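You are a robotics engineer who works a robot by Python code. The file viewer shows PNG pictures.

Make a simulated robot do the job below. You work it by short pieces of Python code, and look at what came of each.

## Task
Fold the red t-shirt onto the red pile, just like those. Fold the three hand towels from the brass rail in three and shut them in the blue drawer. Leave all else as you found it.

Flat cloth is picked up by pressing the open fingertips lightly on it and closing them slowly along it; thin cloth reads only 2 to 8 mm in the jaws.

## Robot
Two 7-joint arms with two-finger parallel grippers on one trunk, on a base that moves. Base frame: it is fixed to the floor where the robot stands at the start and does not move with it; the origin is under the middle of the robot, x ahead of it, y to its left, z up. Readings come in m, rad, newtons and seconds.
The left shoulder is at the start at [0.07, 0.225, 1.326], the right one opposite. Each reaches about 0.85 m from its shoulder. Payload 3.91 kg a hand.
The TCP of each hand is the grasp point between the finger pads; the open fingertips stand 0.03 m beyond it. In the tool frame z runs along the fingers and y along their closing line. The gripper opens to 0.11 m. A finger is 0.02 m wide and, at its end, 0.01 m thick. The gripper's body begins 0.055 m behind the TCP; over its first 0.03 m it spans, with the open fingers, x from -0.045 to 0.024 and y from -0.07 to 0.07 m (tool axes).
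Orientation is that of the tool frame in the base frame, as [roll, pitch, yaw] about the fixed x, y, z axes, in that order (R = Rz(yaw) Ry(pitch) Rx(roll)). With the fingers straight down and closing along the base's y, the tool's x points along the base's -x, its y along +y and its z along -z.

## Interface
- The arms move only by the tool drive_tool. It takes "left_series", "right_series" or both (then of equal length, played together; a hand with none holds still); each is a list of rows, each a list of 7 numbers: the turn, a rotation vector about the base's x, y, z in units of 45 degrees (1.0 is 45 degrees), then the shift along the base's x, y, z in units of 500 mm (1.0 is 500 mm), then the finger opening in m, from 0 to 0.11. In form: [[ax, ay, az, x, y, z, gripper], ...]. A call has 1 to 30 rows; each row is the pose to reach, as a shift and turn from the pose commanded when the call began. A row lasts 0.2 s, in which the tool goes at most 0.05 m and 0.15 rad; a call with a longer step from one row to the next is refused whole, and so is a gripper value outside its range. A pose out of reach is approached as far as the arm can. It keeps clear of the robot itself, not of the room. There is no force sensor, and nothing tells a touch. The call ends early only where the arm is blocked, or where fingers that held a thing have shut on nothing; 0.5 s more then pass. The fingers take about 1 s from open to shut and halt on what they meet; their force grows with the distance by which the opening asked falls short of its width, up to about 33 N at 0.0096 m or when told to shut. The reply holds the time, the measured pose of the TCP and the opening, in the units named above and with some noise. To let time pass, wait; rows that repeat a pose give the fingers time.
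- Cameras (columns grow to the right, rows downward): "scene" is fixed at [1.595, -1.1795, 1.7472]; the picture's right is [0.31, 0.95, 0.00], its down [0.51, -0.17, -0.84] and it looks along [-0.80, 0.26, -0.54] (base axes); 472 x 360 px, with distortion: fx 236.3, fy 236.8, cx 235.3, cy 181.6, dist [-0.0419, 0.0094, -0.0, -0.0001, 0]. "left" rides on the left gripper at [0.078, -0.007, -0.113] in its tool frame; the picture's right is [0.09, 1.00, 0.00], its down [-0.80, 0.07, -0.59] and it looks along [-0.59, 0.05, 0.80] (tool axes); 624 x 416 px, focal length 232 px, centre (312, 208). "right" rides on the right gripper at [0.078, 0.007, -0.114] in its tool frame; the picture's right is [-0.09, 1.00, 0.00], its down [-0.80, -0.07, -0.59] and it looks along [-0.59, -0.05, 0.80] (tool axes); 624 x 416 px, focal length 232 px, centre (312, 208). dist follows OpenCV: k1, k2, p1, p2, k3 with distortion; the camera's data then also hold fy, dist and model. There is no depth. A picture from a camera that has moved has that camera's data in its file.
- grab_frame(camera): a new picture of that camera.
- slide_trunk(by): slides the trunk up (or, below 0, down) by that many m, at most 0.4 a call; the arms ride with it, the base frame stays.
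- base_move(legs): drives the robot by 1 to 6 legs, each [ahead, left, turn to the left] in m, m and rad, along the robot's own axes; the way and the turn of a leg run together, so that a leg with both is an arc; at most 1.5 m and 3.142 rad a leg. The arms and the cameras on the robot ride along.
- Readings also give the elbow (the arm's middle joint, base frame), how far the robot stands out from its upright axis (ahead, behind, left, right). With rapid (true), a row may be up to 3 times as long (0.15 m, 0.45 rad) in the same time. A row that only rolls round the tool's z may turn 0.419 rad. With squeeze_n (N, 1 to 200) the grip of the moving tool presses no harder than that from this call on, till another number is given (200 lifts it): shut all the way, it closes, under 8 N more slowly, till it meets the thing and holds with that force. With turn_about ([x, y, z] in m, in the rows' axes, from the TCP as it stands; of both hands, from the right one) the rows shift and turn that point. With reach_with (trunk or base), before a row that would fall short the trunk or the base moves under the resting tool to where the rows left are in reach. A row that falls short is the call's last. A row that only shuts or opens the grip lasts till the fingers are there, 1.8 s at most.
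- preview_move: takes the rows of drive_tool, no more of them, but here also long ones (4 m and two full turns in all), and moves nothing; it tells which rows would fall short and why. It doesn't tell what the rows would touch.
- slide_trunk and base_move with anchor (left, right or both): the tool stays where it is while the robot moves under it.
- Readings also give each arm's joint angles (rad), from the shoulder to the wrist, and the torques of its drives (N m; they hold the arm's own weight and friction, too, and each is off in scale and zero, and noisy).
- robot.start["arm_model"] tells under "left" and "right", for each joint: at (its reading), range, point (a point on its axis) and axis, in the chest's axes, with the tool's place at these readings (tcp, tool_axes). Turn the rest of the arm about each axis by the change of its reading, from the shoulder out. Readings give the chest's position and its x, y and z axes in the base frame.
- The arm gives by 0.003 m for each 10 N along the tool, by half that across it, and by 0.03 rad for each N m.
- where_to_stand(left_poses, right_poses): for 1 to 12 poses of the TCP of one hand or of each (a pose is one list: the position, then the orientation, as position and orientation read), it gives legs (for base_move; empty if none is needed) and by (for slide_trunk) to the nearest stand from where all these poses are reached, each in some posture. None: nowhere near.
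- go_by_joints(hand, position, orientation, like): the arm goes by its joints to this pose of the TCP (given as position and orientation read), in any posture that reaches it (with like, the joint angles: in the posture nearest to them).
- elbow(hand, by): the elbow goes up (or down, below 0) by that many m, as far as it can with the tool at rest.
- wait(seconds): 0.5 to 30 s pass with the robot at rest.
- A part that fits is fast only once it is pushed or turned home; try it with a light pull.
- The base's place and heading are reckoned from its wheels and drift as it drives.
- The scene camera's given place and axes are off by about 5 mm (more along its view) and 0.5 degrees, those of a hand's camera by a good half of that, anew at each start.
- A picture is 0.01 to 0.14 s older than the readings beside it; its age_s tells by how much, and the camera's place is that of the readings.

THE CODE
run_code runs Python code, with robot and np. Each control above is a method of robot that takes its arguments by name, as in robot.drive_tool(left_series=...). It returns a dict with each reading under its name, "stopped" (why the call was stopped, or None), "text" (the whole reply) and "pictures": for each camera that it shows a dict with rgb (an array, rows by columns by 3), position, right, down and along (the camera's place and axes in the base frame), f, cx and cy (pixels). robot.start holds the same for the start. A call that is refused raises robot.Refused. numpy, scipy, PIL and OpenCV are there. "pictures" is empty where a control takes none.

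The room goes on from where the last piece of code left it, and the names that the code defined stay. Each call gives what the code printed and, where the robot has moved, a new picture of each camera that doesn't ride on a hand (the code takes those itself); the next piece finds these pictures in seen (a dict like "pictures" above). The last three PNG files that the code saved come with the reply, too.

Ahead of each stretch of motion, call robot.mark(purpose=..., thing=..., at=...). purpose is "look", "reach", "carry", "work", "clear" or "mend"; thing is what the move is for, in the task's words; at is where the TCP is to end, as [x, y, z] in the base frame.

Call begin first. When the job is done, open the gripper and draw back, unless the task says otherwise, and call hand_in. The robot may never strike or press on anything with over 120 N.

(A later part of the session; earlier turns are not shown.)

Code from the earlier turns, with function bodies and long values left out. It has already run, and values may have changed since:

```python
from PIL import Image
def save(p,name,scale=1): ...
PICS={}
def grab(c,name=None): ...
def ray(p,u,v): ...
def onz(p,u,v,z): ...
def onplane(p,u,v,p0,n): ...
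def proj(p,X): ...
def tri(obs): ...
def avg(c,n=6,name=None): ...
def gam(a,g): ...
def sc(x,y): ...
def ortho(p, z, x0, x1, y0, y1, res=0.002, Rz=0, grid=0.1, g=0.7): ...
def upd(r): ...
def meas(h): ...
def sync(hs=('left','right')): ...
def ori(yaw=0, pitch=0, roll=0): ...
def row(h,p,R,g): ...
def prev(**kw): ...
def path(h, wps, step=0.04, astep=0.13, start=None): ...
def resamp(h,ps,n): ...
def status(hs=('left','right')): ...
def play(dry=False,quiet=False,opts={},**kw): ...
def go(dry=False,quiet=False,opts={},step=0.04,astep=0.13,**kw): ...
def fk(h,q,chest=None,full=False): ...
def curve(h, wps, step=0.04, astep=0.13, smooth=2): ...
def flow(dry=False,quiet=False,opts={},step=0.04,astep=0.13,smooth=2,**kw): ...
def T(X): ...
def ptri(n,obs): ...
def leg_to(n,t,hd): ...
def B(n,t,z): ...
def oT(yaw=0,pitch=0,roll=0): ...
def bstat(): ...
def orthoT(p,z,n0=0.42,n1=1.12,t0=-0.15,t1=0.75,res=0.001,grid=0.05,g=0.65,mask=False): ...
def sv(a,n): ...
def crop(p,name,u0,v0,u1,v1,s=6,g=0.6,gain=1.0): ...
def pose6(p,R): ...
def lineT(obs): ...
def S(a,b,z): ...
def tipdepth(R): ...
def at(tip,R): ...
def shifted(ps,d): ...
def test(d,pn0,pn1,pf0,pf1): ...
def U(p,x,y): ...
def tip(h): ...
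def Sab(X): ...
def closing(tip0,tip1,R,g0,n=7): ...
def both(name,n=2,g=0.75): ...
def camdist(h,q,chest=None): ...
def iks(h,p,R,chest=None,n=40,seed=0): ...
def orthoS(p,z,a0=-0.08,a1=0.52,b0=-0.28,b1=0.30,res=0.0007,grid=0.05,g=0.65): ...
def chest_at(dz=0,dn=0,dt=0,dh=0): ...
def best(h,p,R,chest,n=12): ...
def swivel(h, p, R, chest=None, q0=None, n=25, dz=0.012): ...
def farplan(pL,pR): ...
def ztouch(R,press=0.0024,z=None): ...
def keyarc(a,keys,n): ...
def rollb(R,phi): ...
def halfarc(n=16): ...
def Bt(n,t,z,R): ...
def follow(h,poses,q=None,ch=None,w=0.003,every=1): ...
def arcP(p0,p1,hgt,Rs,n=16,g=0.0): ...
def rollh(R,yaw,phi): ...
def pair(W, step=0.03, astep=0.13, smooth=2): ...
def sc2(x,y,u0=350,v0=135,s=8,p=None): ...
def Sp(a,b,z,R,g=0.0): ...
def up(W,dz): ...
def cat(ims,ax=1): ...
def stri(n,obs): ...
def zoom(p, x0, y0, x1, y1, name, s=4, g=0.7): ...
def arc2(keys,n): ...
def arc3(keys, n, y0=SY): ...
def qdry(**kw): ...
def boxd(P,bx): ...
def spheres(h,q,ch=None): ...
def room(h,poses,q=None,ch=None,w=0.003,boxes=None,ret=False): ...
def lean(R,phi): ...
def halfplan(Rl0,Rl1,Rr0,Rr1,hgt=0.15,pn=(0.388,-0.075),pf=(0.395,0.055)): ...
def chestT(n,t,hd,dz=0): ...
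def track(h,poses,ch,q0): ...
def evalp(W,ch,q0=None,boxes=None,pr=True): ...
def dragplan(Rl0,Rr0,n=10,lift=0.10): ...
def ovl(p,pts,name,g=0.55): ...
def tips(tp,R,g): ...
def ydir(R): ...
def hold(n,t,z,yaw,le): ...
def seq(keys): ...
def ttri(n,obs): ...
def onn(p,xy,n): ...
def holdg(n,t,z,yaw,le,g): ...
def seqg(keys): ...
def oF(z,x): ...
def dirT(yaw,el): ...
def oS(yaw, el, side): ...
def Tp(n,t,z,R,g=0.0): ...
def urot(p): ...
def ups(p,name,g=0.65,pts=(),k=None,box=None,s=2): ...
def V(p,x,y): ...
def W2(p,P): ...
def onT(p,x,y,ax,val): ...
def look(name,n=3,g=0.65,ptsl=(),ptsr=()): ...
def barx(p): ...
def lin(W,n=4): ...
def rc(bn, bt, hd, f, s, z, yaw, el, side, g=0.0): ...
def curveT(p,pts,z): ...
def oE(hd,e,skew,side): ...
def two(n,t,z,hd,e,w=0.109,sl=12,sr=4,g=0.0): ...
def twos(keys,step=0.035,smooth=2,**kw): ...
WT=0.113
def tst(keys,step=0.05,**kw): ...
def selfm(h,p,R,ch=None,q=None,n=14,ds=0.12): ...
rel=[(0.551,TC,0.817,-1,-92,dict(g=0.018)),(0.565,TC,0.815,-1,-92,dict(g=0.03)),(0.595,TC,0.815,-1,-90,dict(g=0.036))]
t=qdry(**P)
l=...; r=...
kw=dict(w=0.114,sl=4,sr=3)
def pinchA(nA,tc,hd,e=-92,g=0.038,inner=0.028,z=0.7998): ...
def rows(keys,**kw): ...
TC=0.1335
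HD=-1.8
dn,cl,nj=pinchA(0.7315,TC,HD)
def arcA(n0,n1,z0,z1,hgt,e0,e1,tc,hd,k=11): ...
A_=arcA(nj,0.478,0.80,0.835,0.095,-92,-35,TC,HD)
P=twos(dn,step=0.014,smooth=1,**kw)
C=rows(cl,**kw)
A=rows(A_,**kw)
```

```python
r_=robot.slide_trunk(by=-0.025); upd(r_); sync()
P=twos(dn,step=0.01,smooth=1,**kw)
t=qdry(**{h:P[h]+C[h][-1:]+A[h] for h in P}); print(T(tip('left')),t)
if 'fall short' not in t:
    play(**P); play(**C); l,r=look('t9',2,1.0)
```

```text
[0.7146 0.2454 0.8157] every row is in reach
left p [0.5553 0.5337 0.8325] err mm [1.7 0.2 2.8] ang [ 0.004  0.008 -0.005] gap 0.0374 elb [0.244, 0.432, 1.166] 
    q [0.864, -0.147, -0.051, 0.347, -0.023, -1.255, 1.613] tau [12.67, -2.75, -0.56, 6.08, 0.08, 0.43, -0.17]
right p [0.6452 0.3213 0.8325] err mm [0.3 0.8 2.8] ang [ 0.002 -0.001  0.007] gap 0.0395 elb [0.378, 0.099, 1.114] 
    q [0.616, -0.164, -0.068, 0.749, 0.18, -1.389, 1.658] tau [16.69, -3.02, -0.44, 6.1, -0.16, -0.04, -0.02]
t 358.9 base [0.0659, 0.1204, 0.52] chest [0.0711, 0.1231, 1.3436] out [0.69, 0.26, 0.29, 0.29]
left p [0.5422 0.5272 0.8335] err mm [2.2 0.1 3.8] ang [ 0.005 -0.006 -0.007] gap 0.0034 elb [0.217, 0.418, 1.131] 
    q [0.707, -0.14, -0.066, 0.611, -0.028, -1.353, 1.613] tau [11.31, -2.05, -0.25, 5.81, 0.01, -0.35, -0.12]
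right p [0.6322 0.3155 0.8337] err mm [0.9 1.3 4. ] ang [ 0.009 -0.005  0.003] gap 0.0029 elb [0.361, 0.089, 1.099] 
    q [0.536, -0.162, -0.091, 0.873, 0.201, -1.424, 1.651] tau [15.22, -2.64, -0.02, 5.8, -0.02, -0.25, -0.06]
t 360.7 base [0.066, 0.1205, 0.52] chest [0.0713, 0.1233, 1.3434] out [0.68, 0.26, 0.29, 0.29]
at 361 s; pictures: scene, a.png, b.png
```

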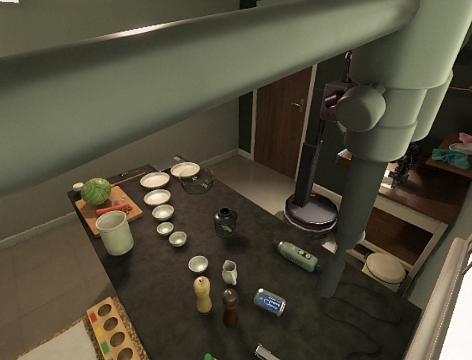

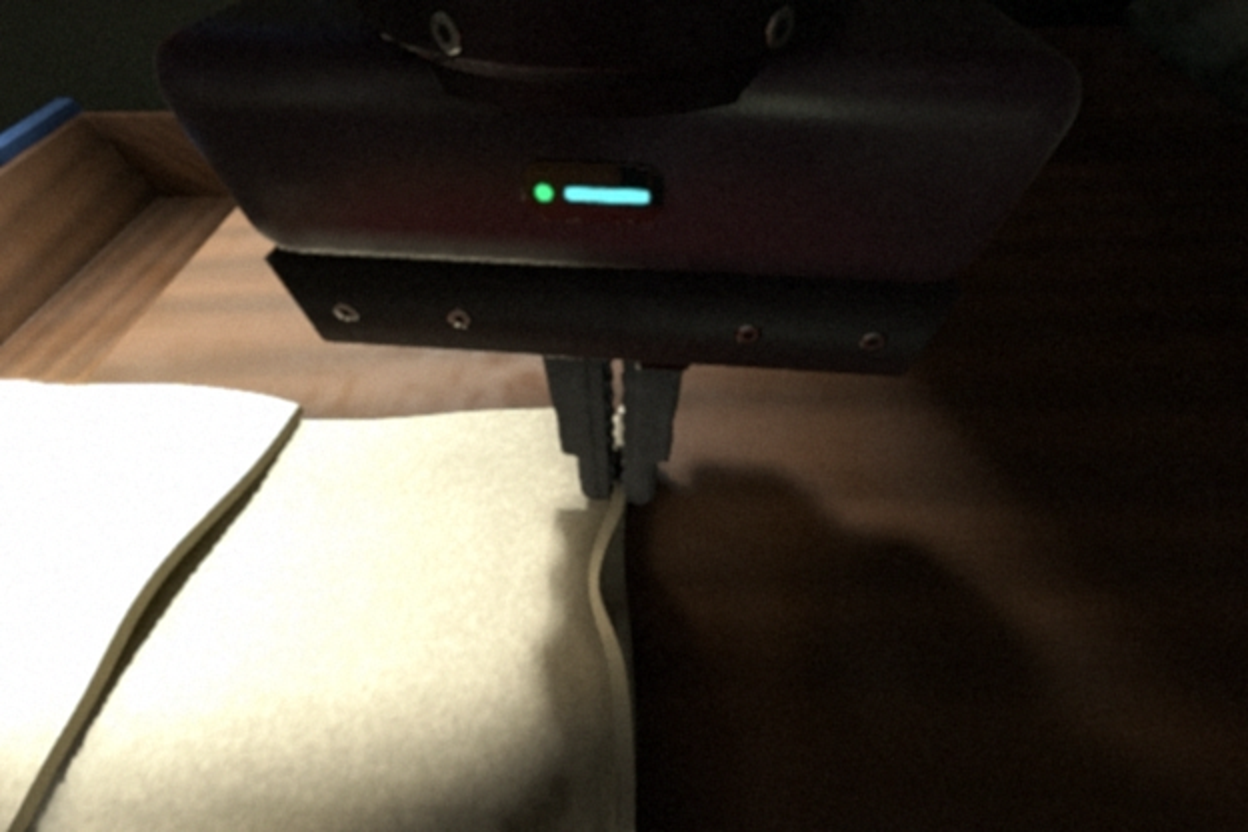

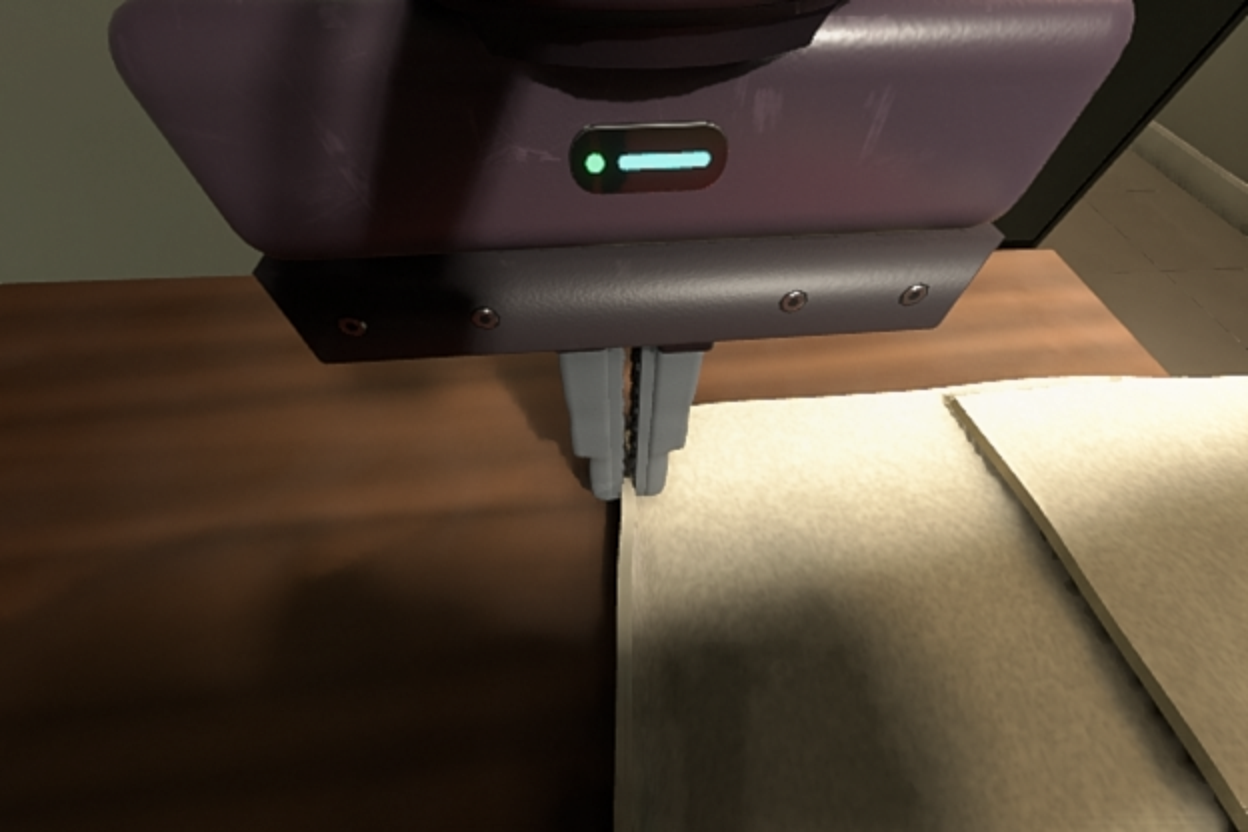

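```python
A=rows(arcA(nj,0.465,0.803,0.835,0.10,-92,-35,TC,HD,12),**kw)
t=qdry(**A); print(t)
if 'fall short' not in t:
    robot.mark(purpose='work',thing='beige hand towel (second fold)',at=[float(x) for x in A['left'][-1][0]])
    play(**A); bstat(); l,r=look('t10',3,1.0); S1=avg('scene',3); crop(S1,'c.png',370,135,472,225,s=8,g=0.9)
```

```text
every row is in reach
left p [0.2961 0.4144 0.8522] err mm [-0.6 -0.2  0. ] ang [ 0.005  0.007 -0.002] gap 0.0027 elb [-0.176, 0.328, 1.113] 
    q [-0.716, 0.281, -0.358, 1.955, 0.229, -0.239, 1.67] tau [-0.7, -0.53, 0.03, 10.4, 0.23, 0.58, -0.12]
right p [0.3877 0.202  0.8527] err mm [-0.3  0.4  0.5] ang [-0.002  0.004  0.005] gap 0.0027 elb [0.282, -0.164, 1.074] 
    q [-0.115, 0.51, -1.37, 1.791, 1.262, -0.534, 1.953] tau [2.59, -0.6, 1.34, 8.16, 0.72, 0.93, -0.06]
t 364.0 base [0.0659, 0.1204, 0.52] chest [0.0683, 0.1218, 1.3437] out [0.38, 0.26, 0.37, 0.42]
base T [0.1106 0.0813 0.    ] 4.7938053468028095
left T [0.4435 0.2504 0.8522] elbow T [-0.0209  0.3716  1.113 ]
right T [0.4367 0.0192 0.8527] elbow T [ 0.1863 -0.2678  1.074 ]
at 364 s; pictures: scene, a.png, b.png, c.png
```

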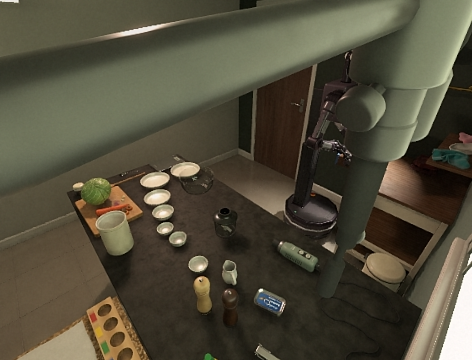

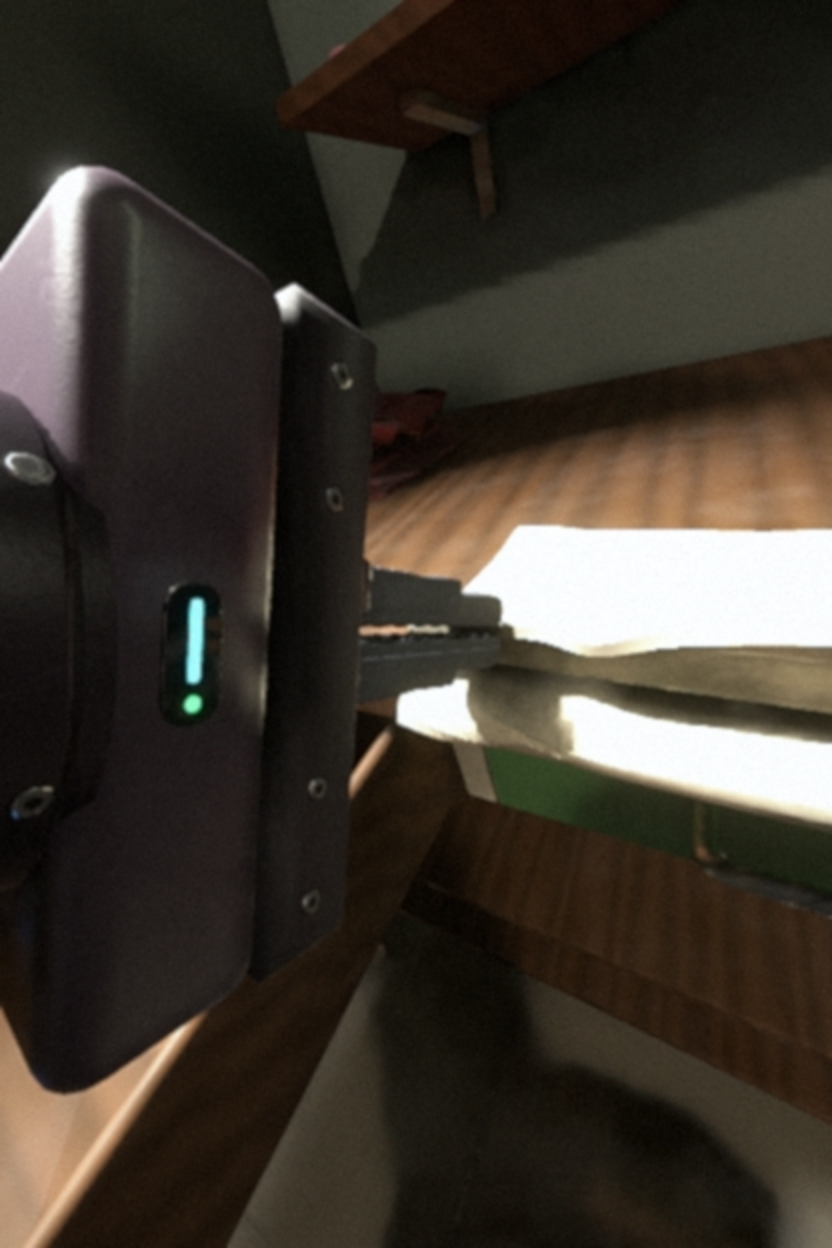

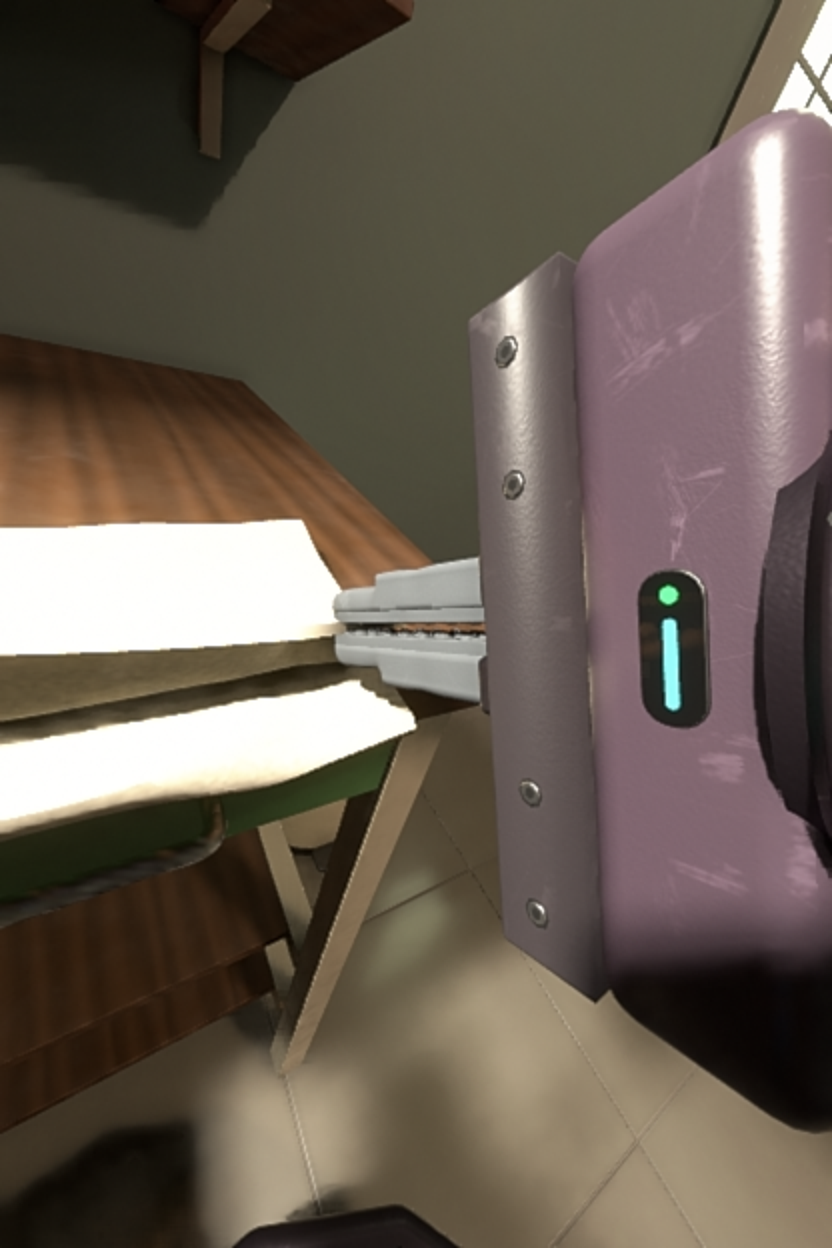

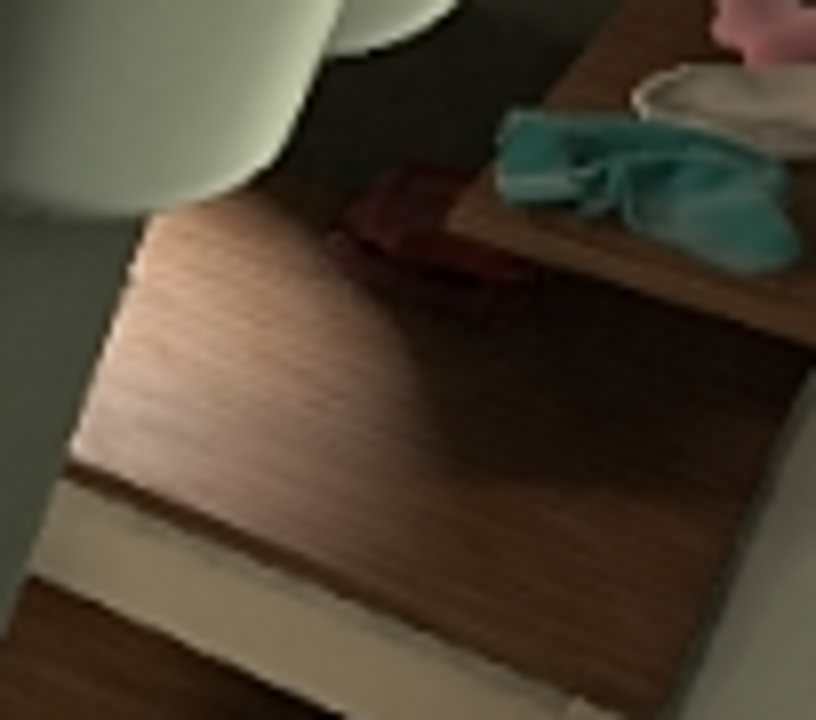

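```python
ttri('E1 left',[V(l,397,716),V(PICS['Lt7'],374,428)]);ttri('E1 right',[V(r,415,727),V(PICS['Rt7'],888,440)])
print('E2',onT(l,520,527,'z',0.818),onT(l,830,531,'z',0.818),onT(r,301,520,'z',0.818),onT(r,0,529,'z',0.818))
for z in (0.79,0.80,0.81): print(z,[onT(l,*xy,'z',z)[:2].round(3).tolist() for xy in [(400,727),(470,742),(640,782),(830,822)]],[onT(r,*xy,'z',z)[:2].round(3).tolist() for xy in [(0,834),(150,800),(280,782),(413,730)]])
print(T(tip('left')),T(tip('right')),T(np.array(l['position'])))
ups(l,'a.png',box=(340,500,832,900),s=2,g=1.6);ups(r,'b.png',box=(0,500,492,900),s=2,g=1.6);
```

```text
E1 left [0.441 0.271 0.81 ] [[2.1, -4.5], [0.5, 4.3]]
E1 right [0.432 0.003 0.808] [[0.4, 0.7], [0.1, -0.7]]
E2 [0.5823 0.2709 0.818 ] [0.5654 0.1411 0.818 ] [ 0.5812 -0.0077  0.818 ] [0.5664 0.1203 0.818 ]
0.79 [[0.452, 0.287], [0.452, 0.255], [0.45, 0.195], [0.451, 0.15]] [[0.447, 0.12], [0.445, 0.086], [0.438, 0.049], [0.443, -0.008]]
0.8 [[0.444, 0.279], [0.444, 0.249], [0.443, 0.195], [0.443, 0.152]] [[0.44, 0.118], [0.438, 0.086], [0.431, 0.052], [0.436, -0.001]]
0.81 [[0.437, 0.272], [0.437, 0.244], [0.435, 0.194], [0.436, 0.155]] [[0.432, 0.116], [0.43, 0.087], [0.424, 0.056], [0.429, 0.007]]
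[0.4679 0.2477 0.8349] [0.4613 0.0201 0.8354] [0.3485 0.1839 0.9256]
at 364 s; pictures: a.png, b.png
```

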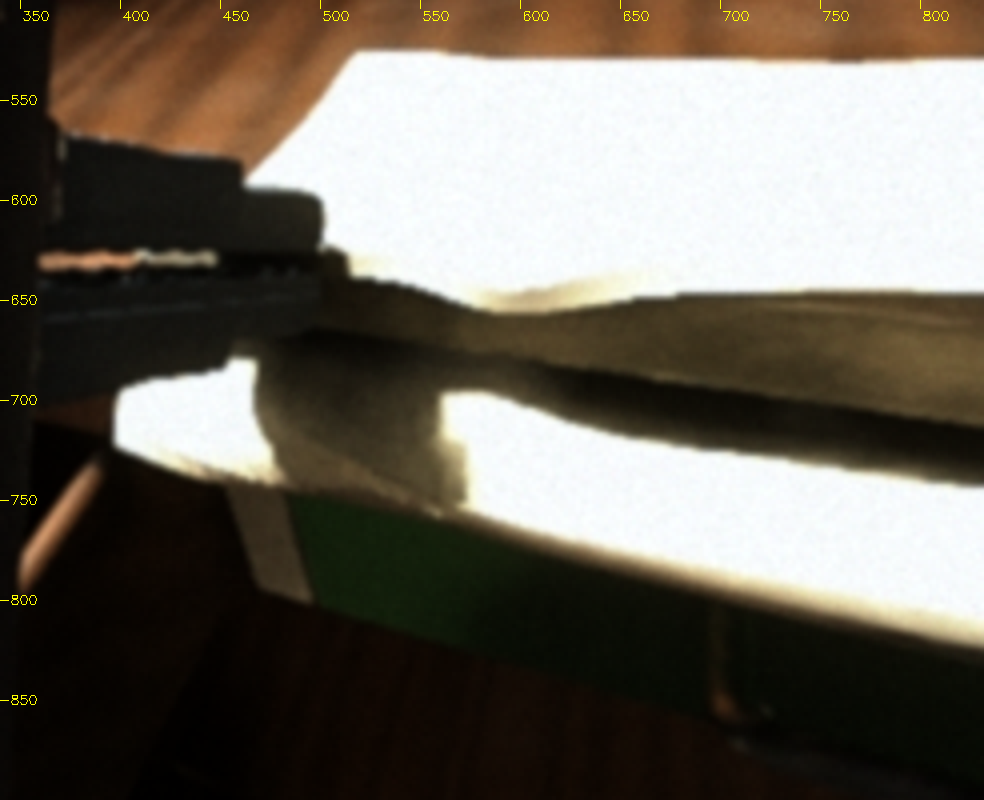

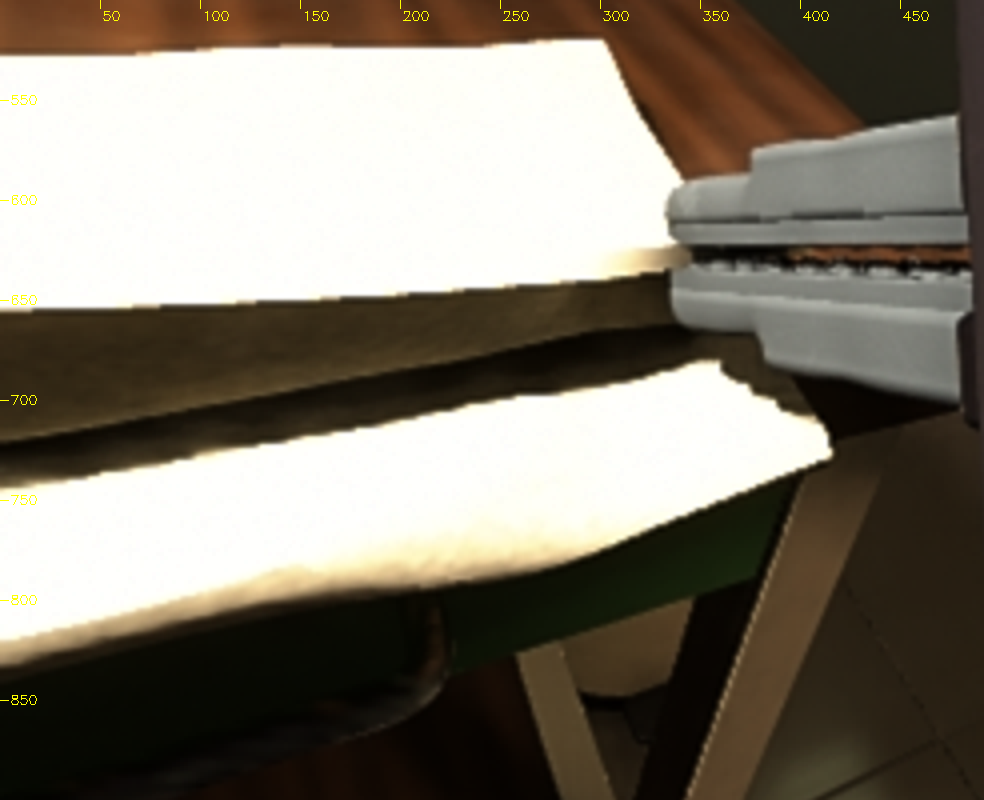

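```python
P=twos([(0.463,TC,0.845,HD,-33,dict(g=0.004)),(0.455,TC,0.848,HD,-31,dict(g=0.02)),(0.425,TC,0.845,HD,-28,dict(g=0.04)),(0.405,TC,0.825,HD,-24,dict(g=0.05))],step=0.014,smooth=0.7,**kw)
t=qdry(**P); print(len(P['left']),t)
if 'fall short' not in t:
    robot.mark(purpose='reach',thing='beige hand towel (all layers at the fold)',at=[float(x) for x in P['left'][-1][0]])
    play(**P); l,r=look('t11',3,1.3)
```

```text
6 every row is in reach
left p [0.2394 0.3876 0.837 ] err mm [-0.4 -0.5 -0.2] ang [ 0.006  0.006 -0.002] gap 0.0506 elb [-0.203, 0.317, 1.14] 
    q [-0.853, 0.295, -0.384, 1.836, 0.298, 0.202, 1.67] tau [-2.69, -0.89, -1.27, 8.29, 0.08, 0.76, -0.1]
right p [0.33   0.1758 0.8383] err mm [-1.   0.7  1.1] ang [-0.006 -0.001  0.004] gap 0.0498 elb [0.184, -0.174, 1.082] 
    q [-0.447, 0.363, -1.166, 1.628, 1.227, -0.016, 1.923] tau [-2.59, -1.74, -2.16, 7.08, 0.66, 1.1, -0.05]
t 366.4 base [0.0659, 0.1205, 0.52] chest [0.0674, 0.1214, 1.3436] out [0.33, 0.26, 0.38, 0.39]
at 366 s; pictures: scene, a.png, b.png
```

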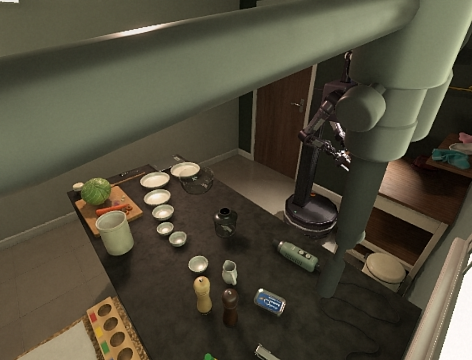

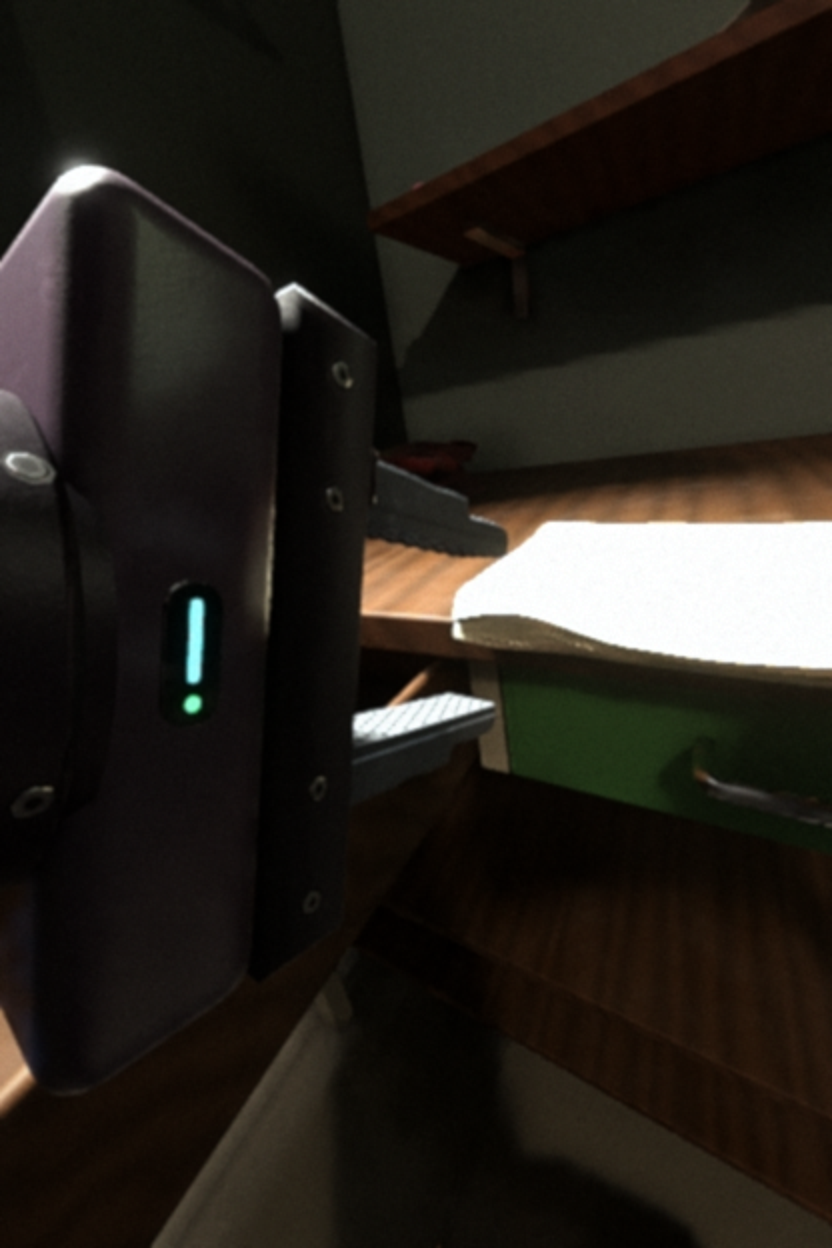

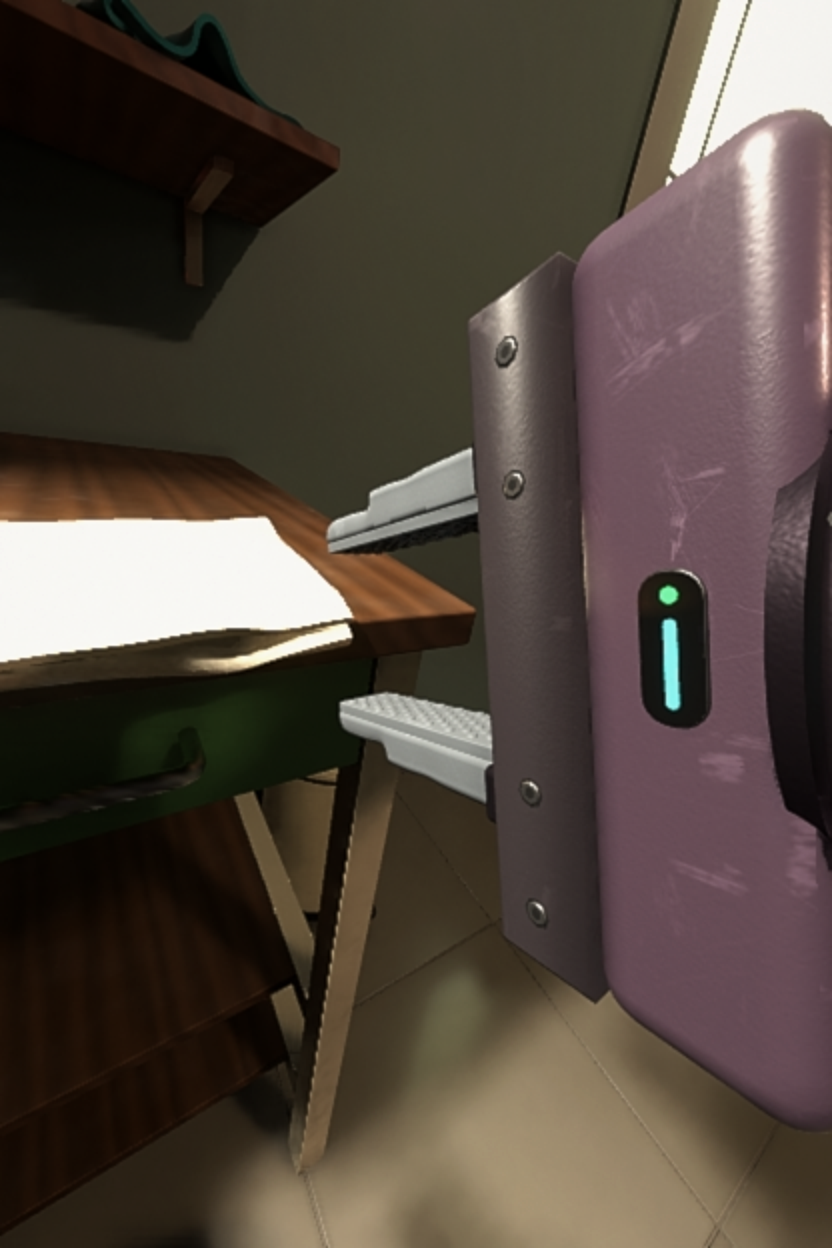

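```python
ttri('E1 left',[V(l,452,634),V(PICS['Lt10'],397,720)]);ttri('E1 right',[V(r,353,636),V(PICS['Rt10'],415,727)])
ttri('E2 left',[V(l,549,522),V(PICS['Lt10'],520,527)]);ttri('E2 right',[V(r,267,518),V(PICS['Rt10'],301,520)])
print('table edge',onT(l,365,614,'z',0.799),onT(l,445,617,'z',0.799),onT(r,358,617,'z',0.799),onT(r,475,609,'z',0.799))
print('A end',onT(l,460,618,'z',0.819),onT(l,530,620,'z',0.819),onT(r,350,619,'z',0.817),onT(r,290,631,'z',0.817))
ups(l,'a.png',box=(400,500,832,720),s=3,g=1.0);ups(r,'b.png',box=(0,500,432,720),s=3,g=1.0);
```

```text
E1 left [0.447 0.281 0.8  ] [[-0.4, 0.9], [0.4, -1.1]]
E1 right [ 0.436 -0.001  0.801] [[0.2, 0.4], [-0.2, -0.5]]
E2 left [0.579 0.27  0.819] [[-0.0, 0.1], [0.0, -0.2]]
E2 right [ 0.578 -0.006  0.82 ] [[-0.0, -0.1], [0.0, 0.1]]
table edge [0.4632 0.343  0.799 ] [0.4662 0.2936 0.799 ] [ 0.4588 -0.0153  0.799 ] [ 0.4542 -0.091   0.799 ]
A end [0.4245 0.2632 0.819 ] [0.4268 0.2356 0.819 ] [0.4214 0.0102 0.817 ] [0.4166 0.0368 0.817 ]
at 366 s; pictures: a.png, b.png
```

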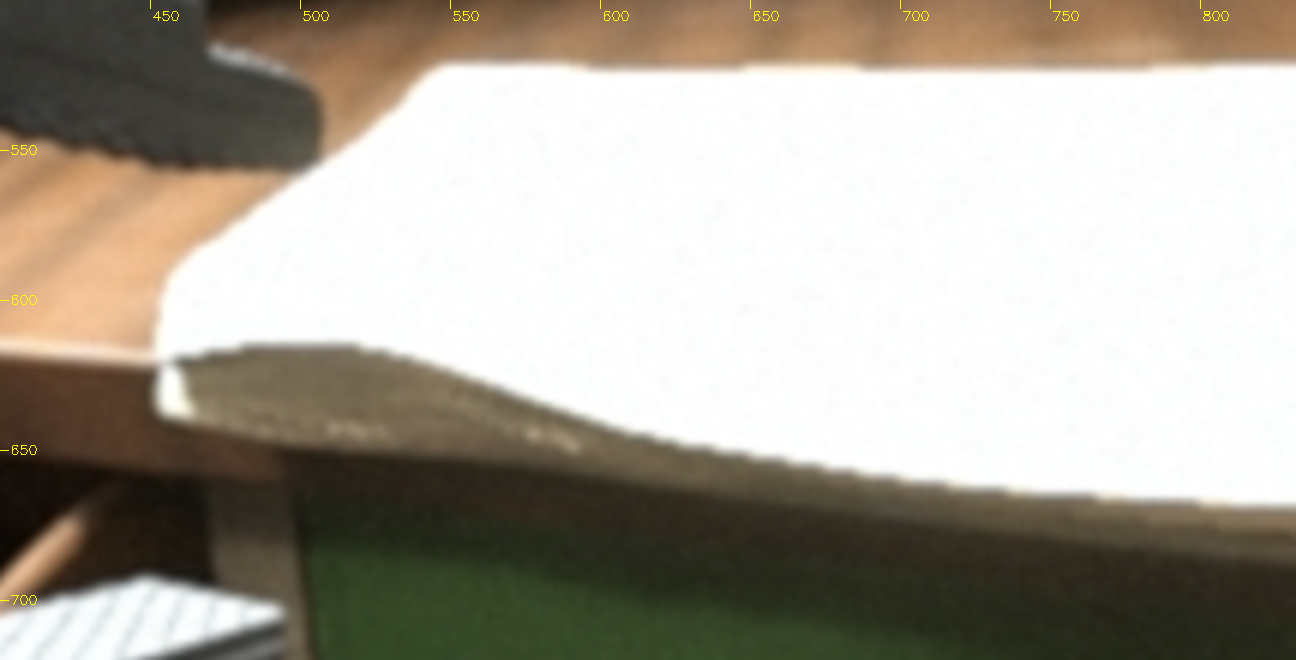

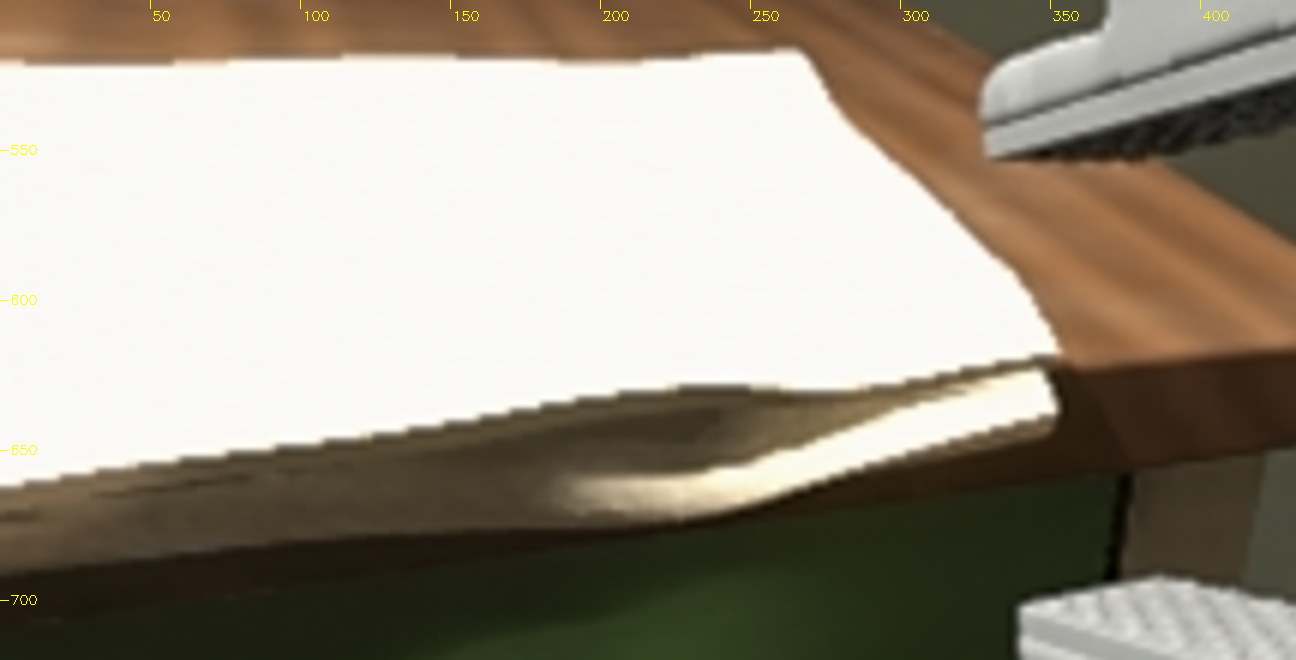

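```python
kg=dict(w=0.112,sl=9,sr=-1)
TC=0.135
P=twos([(0.435,TC,0.812,HD,-20,dict(g=0.05)),(0.456,TC,0.807,HD,-18,dict(g=0.044))],step=0.014,smooth=0.7,**kg)
C=rows([(0.456,TC,0.807,HD,-18,dict(g=0.0))],**kg)
Lf=rows([(0.458,TC,0.83,HD,-20),(0.47,0.14,0.87,2,-27),(0.49,0.14,0.92,6,-38),(0.515,0.135,0.965,10,-48),(0.535,0.13,0.985,14,-54)],**kg)
t=qdry(**{h:P[h]+C[h]+Lf[h] for h in P}); print(len(P['left']),t)
if 'fall short' not in t:
    play(**{h:P[h]+C[h] for h in P},opts={'squeeze_n':20}); l,r=look('t12',2,1.0)
```

```text
5 every row is in reach
left p [0.2847 0.4112 0.8162] err mm [ 0.3 -0.   0. ] ang [ 0.006  0.002 -0.005] gap 0.0088 elb [-0.167, 0.341, 1.104] 
    q [-0.66, 0.304, -0.375, 1.649, 0.194, 0.318, 1.73] tau [-2.19, 1.25, 0.04, 7.85, 0.22, 0.25, -0.03]
right p [0.3726 0.2022 0.8173] err mm [-1.3  0.8  1. ] ang [-0.003 -0.005  0.003] gap 0.0075 elb [0.173, -0.125, 1.064] 
    q [-0.384, 0.195, -1.031, 1.4, 1.187, 0.11, 1.963] tau [-1.76, -2.8, -1.99, 6.54, 0.68, 0.96, -0.01]
t 370.2 base [0.0659, 0.1205, 0.52] chest [0.0676, 0.1218, 1.3432] out [0.37, 0.26, 0.38, 0.34]
at 370 s; pictures: scene, a.png, b.png
```

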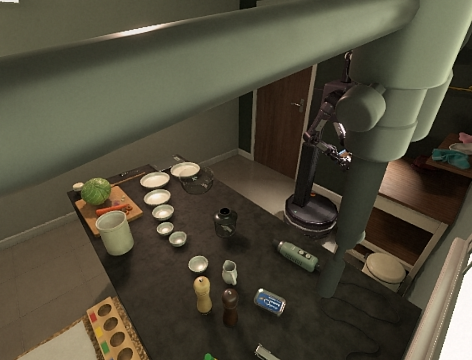

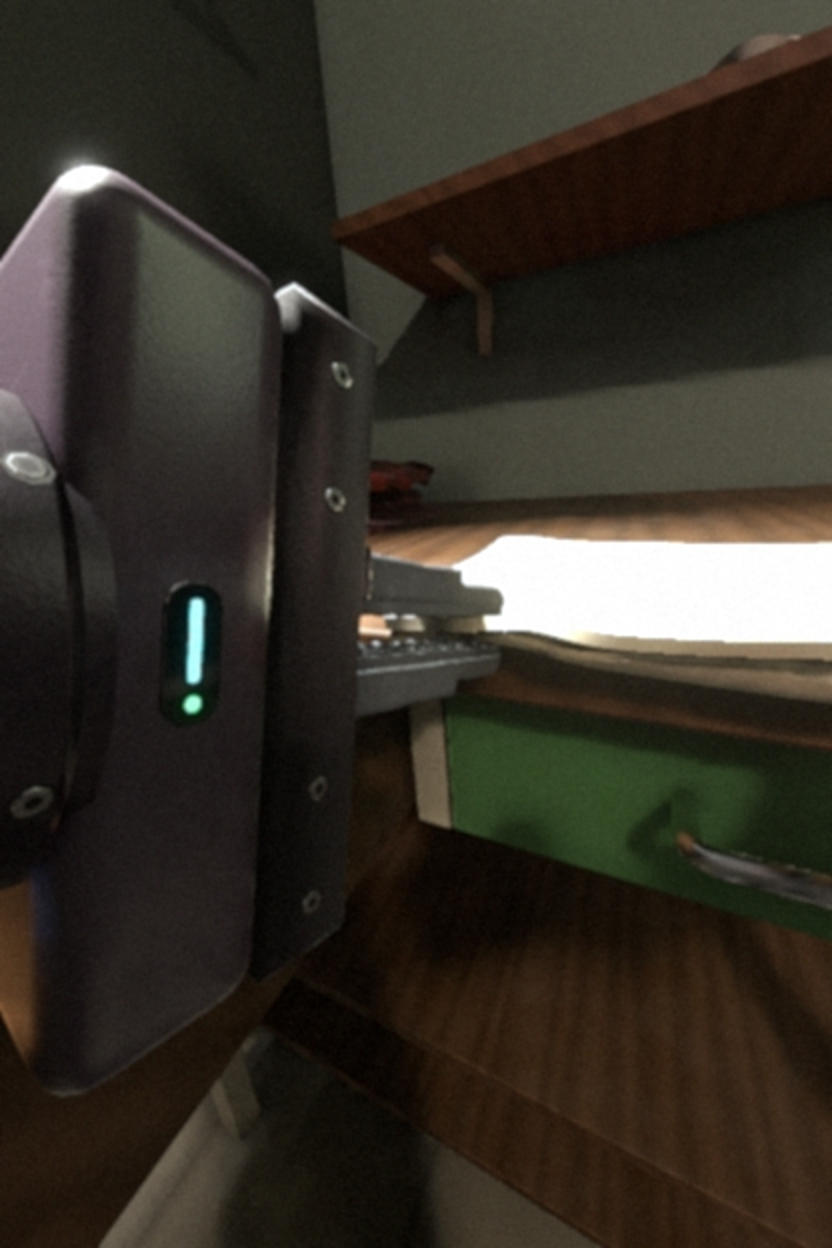

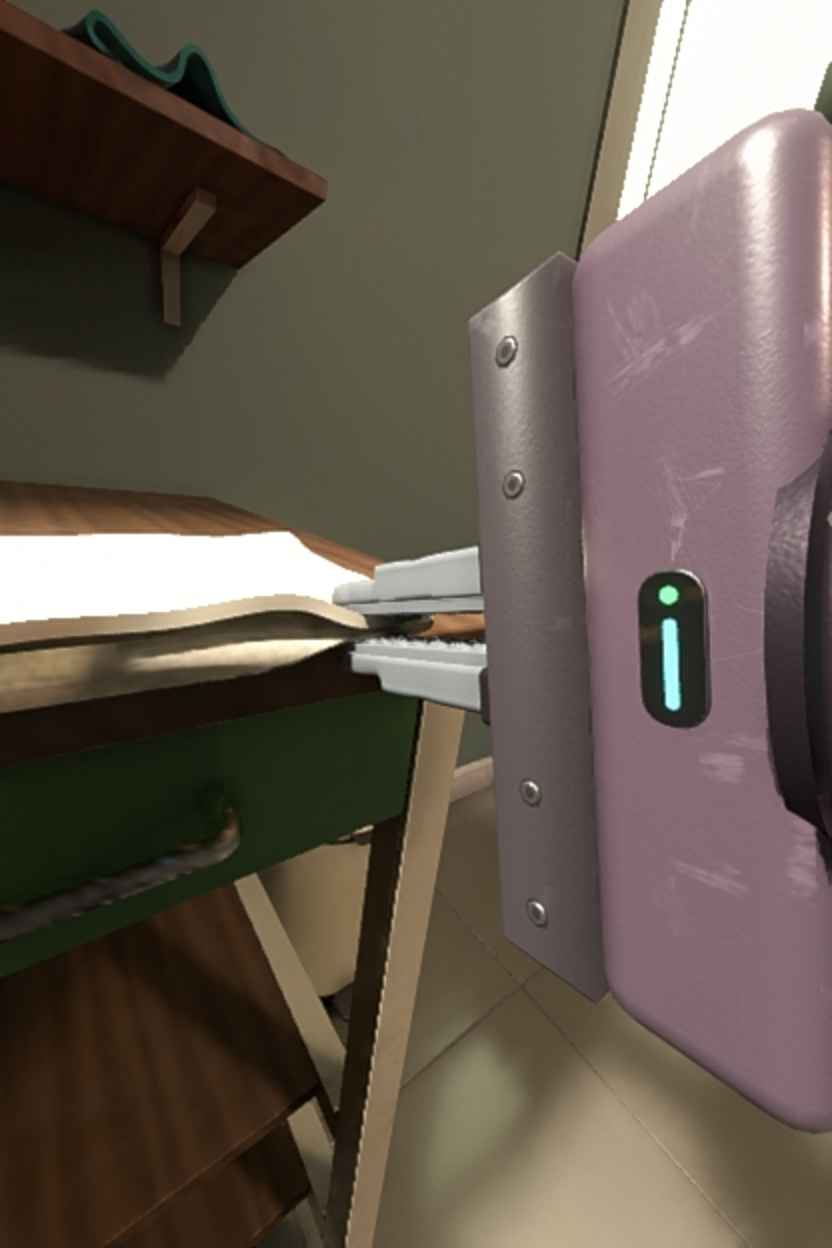

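```python
print(status()); print(bstat())
```

```text
left p [0.2847 0.4112 0.8162] err mm [ 0.3 -0.   0. ] ang [ 0.006  0.002 -0.005] gap 0.0088 elb [-0.167, 0.341, 1.104] 
    q [-0.66, 0.304, -0.375, 1.649, 0.194, 0.318, 1.73] tau [-2.19, 1.25, 0.04, 7.85, 0.22, 0.25, -0.03]
right p [0.3726 0.2022 0.8173] err mm [-1.3  0.8  1. ] ang [-0.003 -0.005  0.003] gap 0.0075 elb [0.173, -0.125, 1.064] 
    q [-0.384, 0.195, -1.031, 1.4, 1.187, 0.11, 1.963] tau [-1.76, -2.8, -1.99, 6.54, 0.68, 0.96, -0.01]
t 370.2 base [0.0659, 0.1205, 0.52] chest [0.0676, 0.1218, 1.3432] out [0.37, 0.26, 0.38, 0.34]
None
base T [0.1107 0.0814 0.    ] 4.7938053468028095
left T [0.4318 0.2524 0.8162] elbow T [-0.0072  0.3796  1.104 ]
right T [0.4231 0.0258 0.8173] elbow T [ 0.104  -0.1864  1.064 ]
None
at 370 s; pictures: none, as the robot has not moved
```

```python
l,r=look('b0')
s=robot.grab_frame(camera='scene')['pictures']['scene']
Image.fromarray(s['rgb']).resize((1416,1080),Image.BICUBIC).save('c.png')
print([ (T(p).round(3)) for p,R,g in Lf['left']])
```

```text
[array([0.434, 0.253, 0.84 ]), array([0.44 , 0.256, 0.883]), array([0.455, 0.254, 0.938]), array([0.475, 0.246, 0.987]), array([0.49 , 0.239, 1.009])]
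at 370 s; pictures: a.png, b.png, c.png
```

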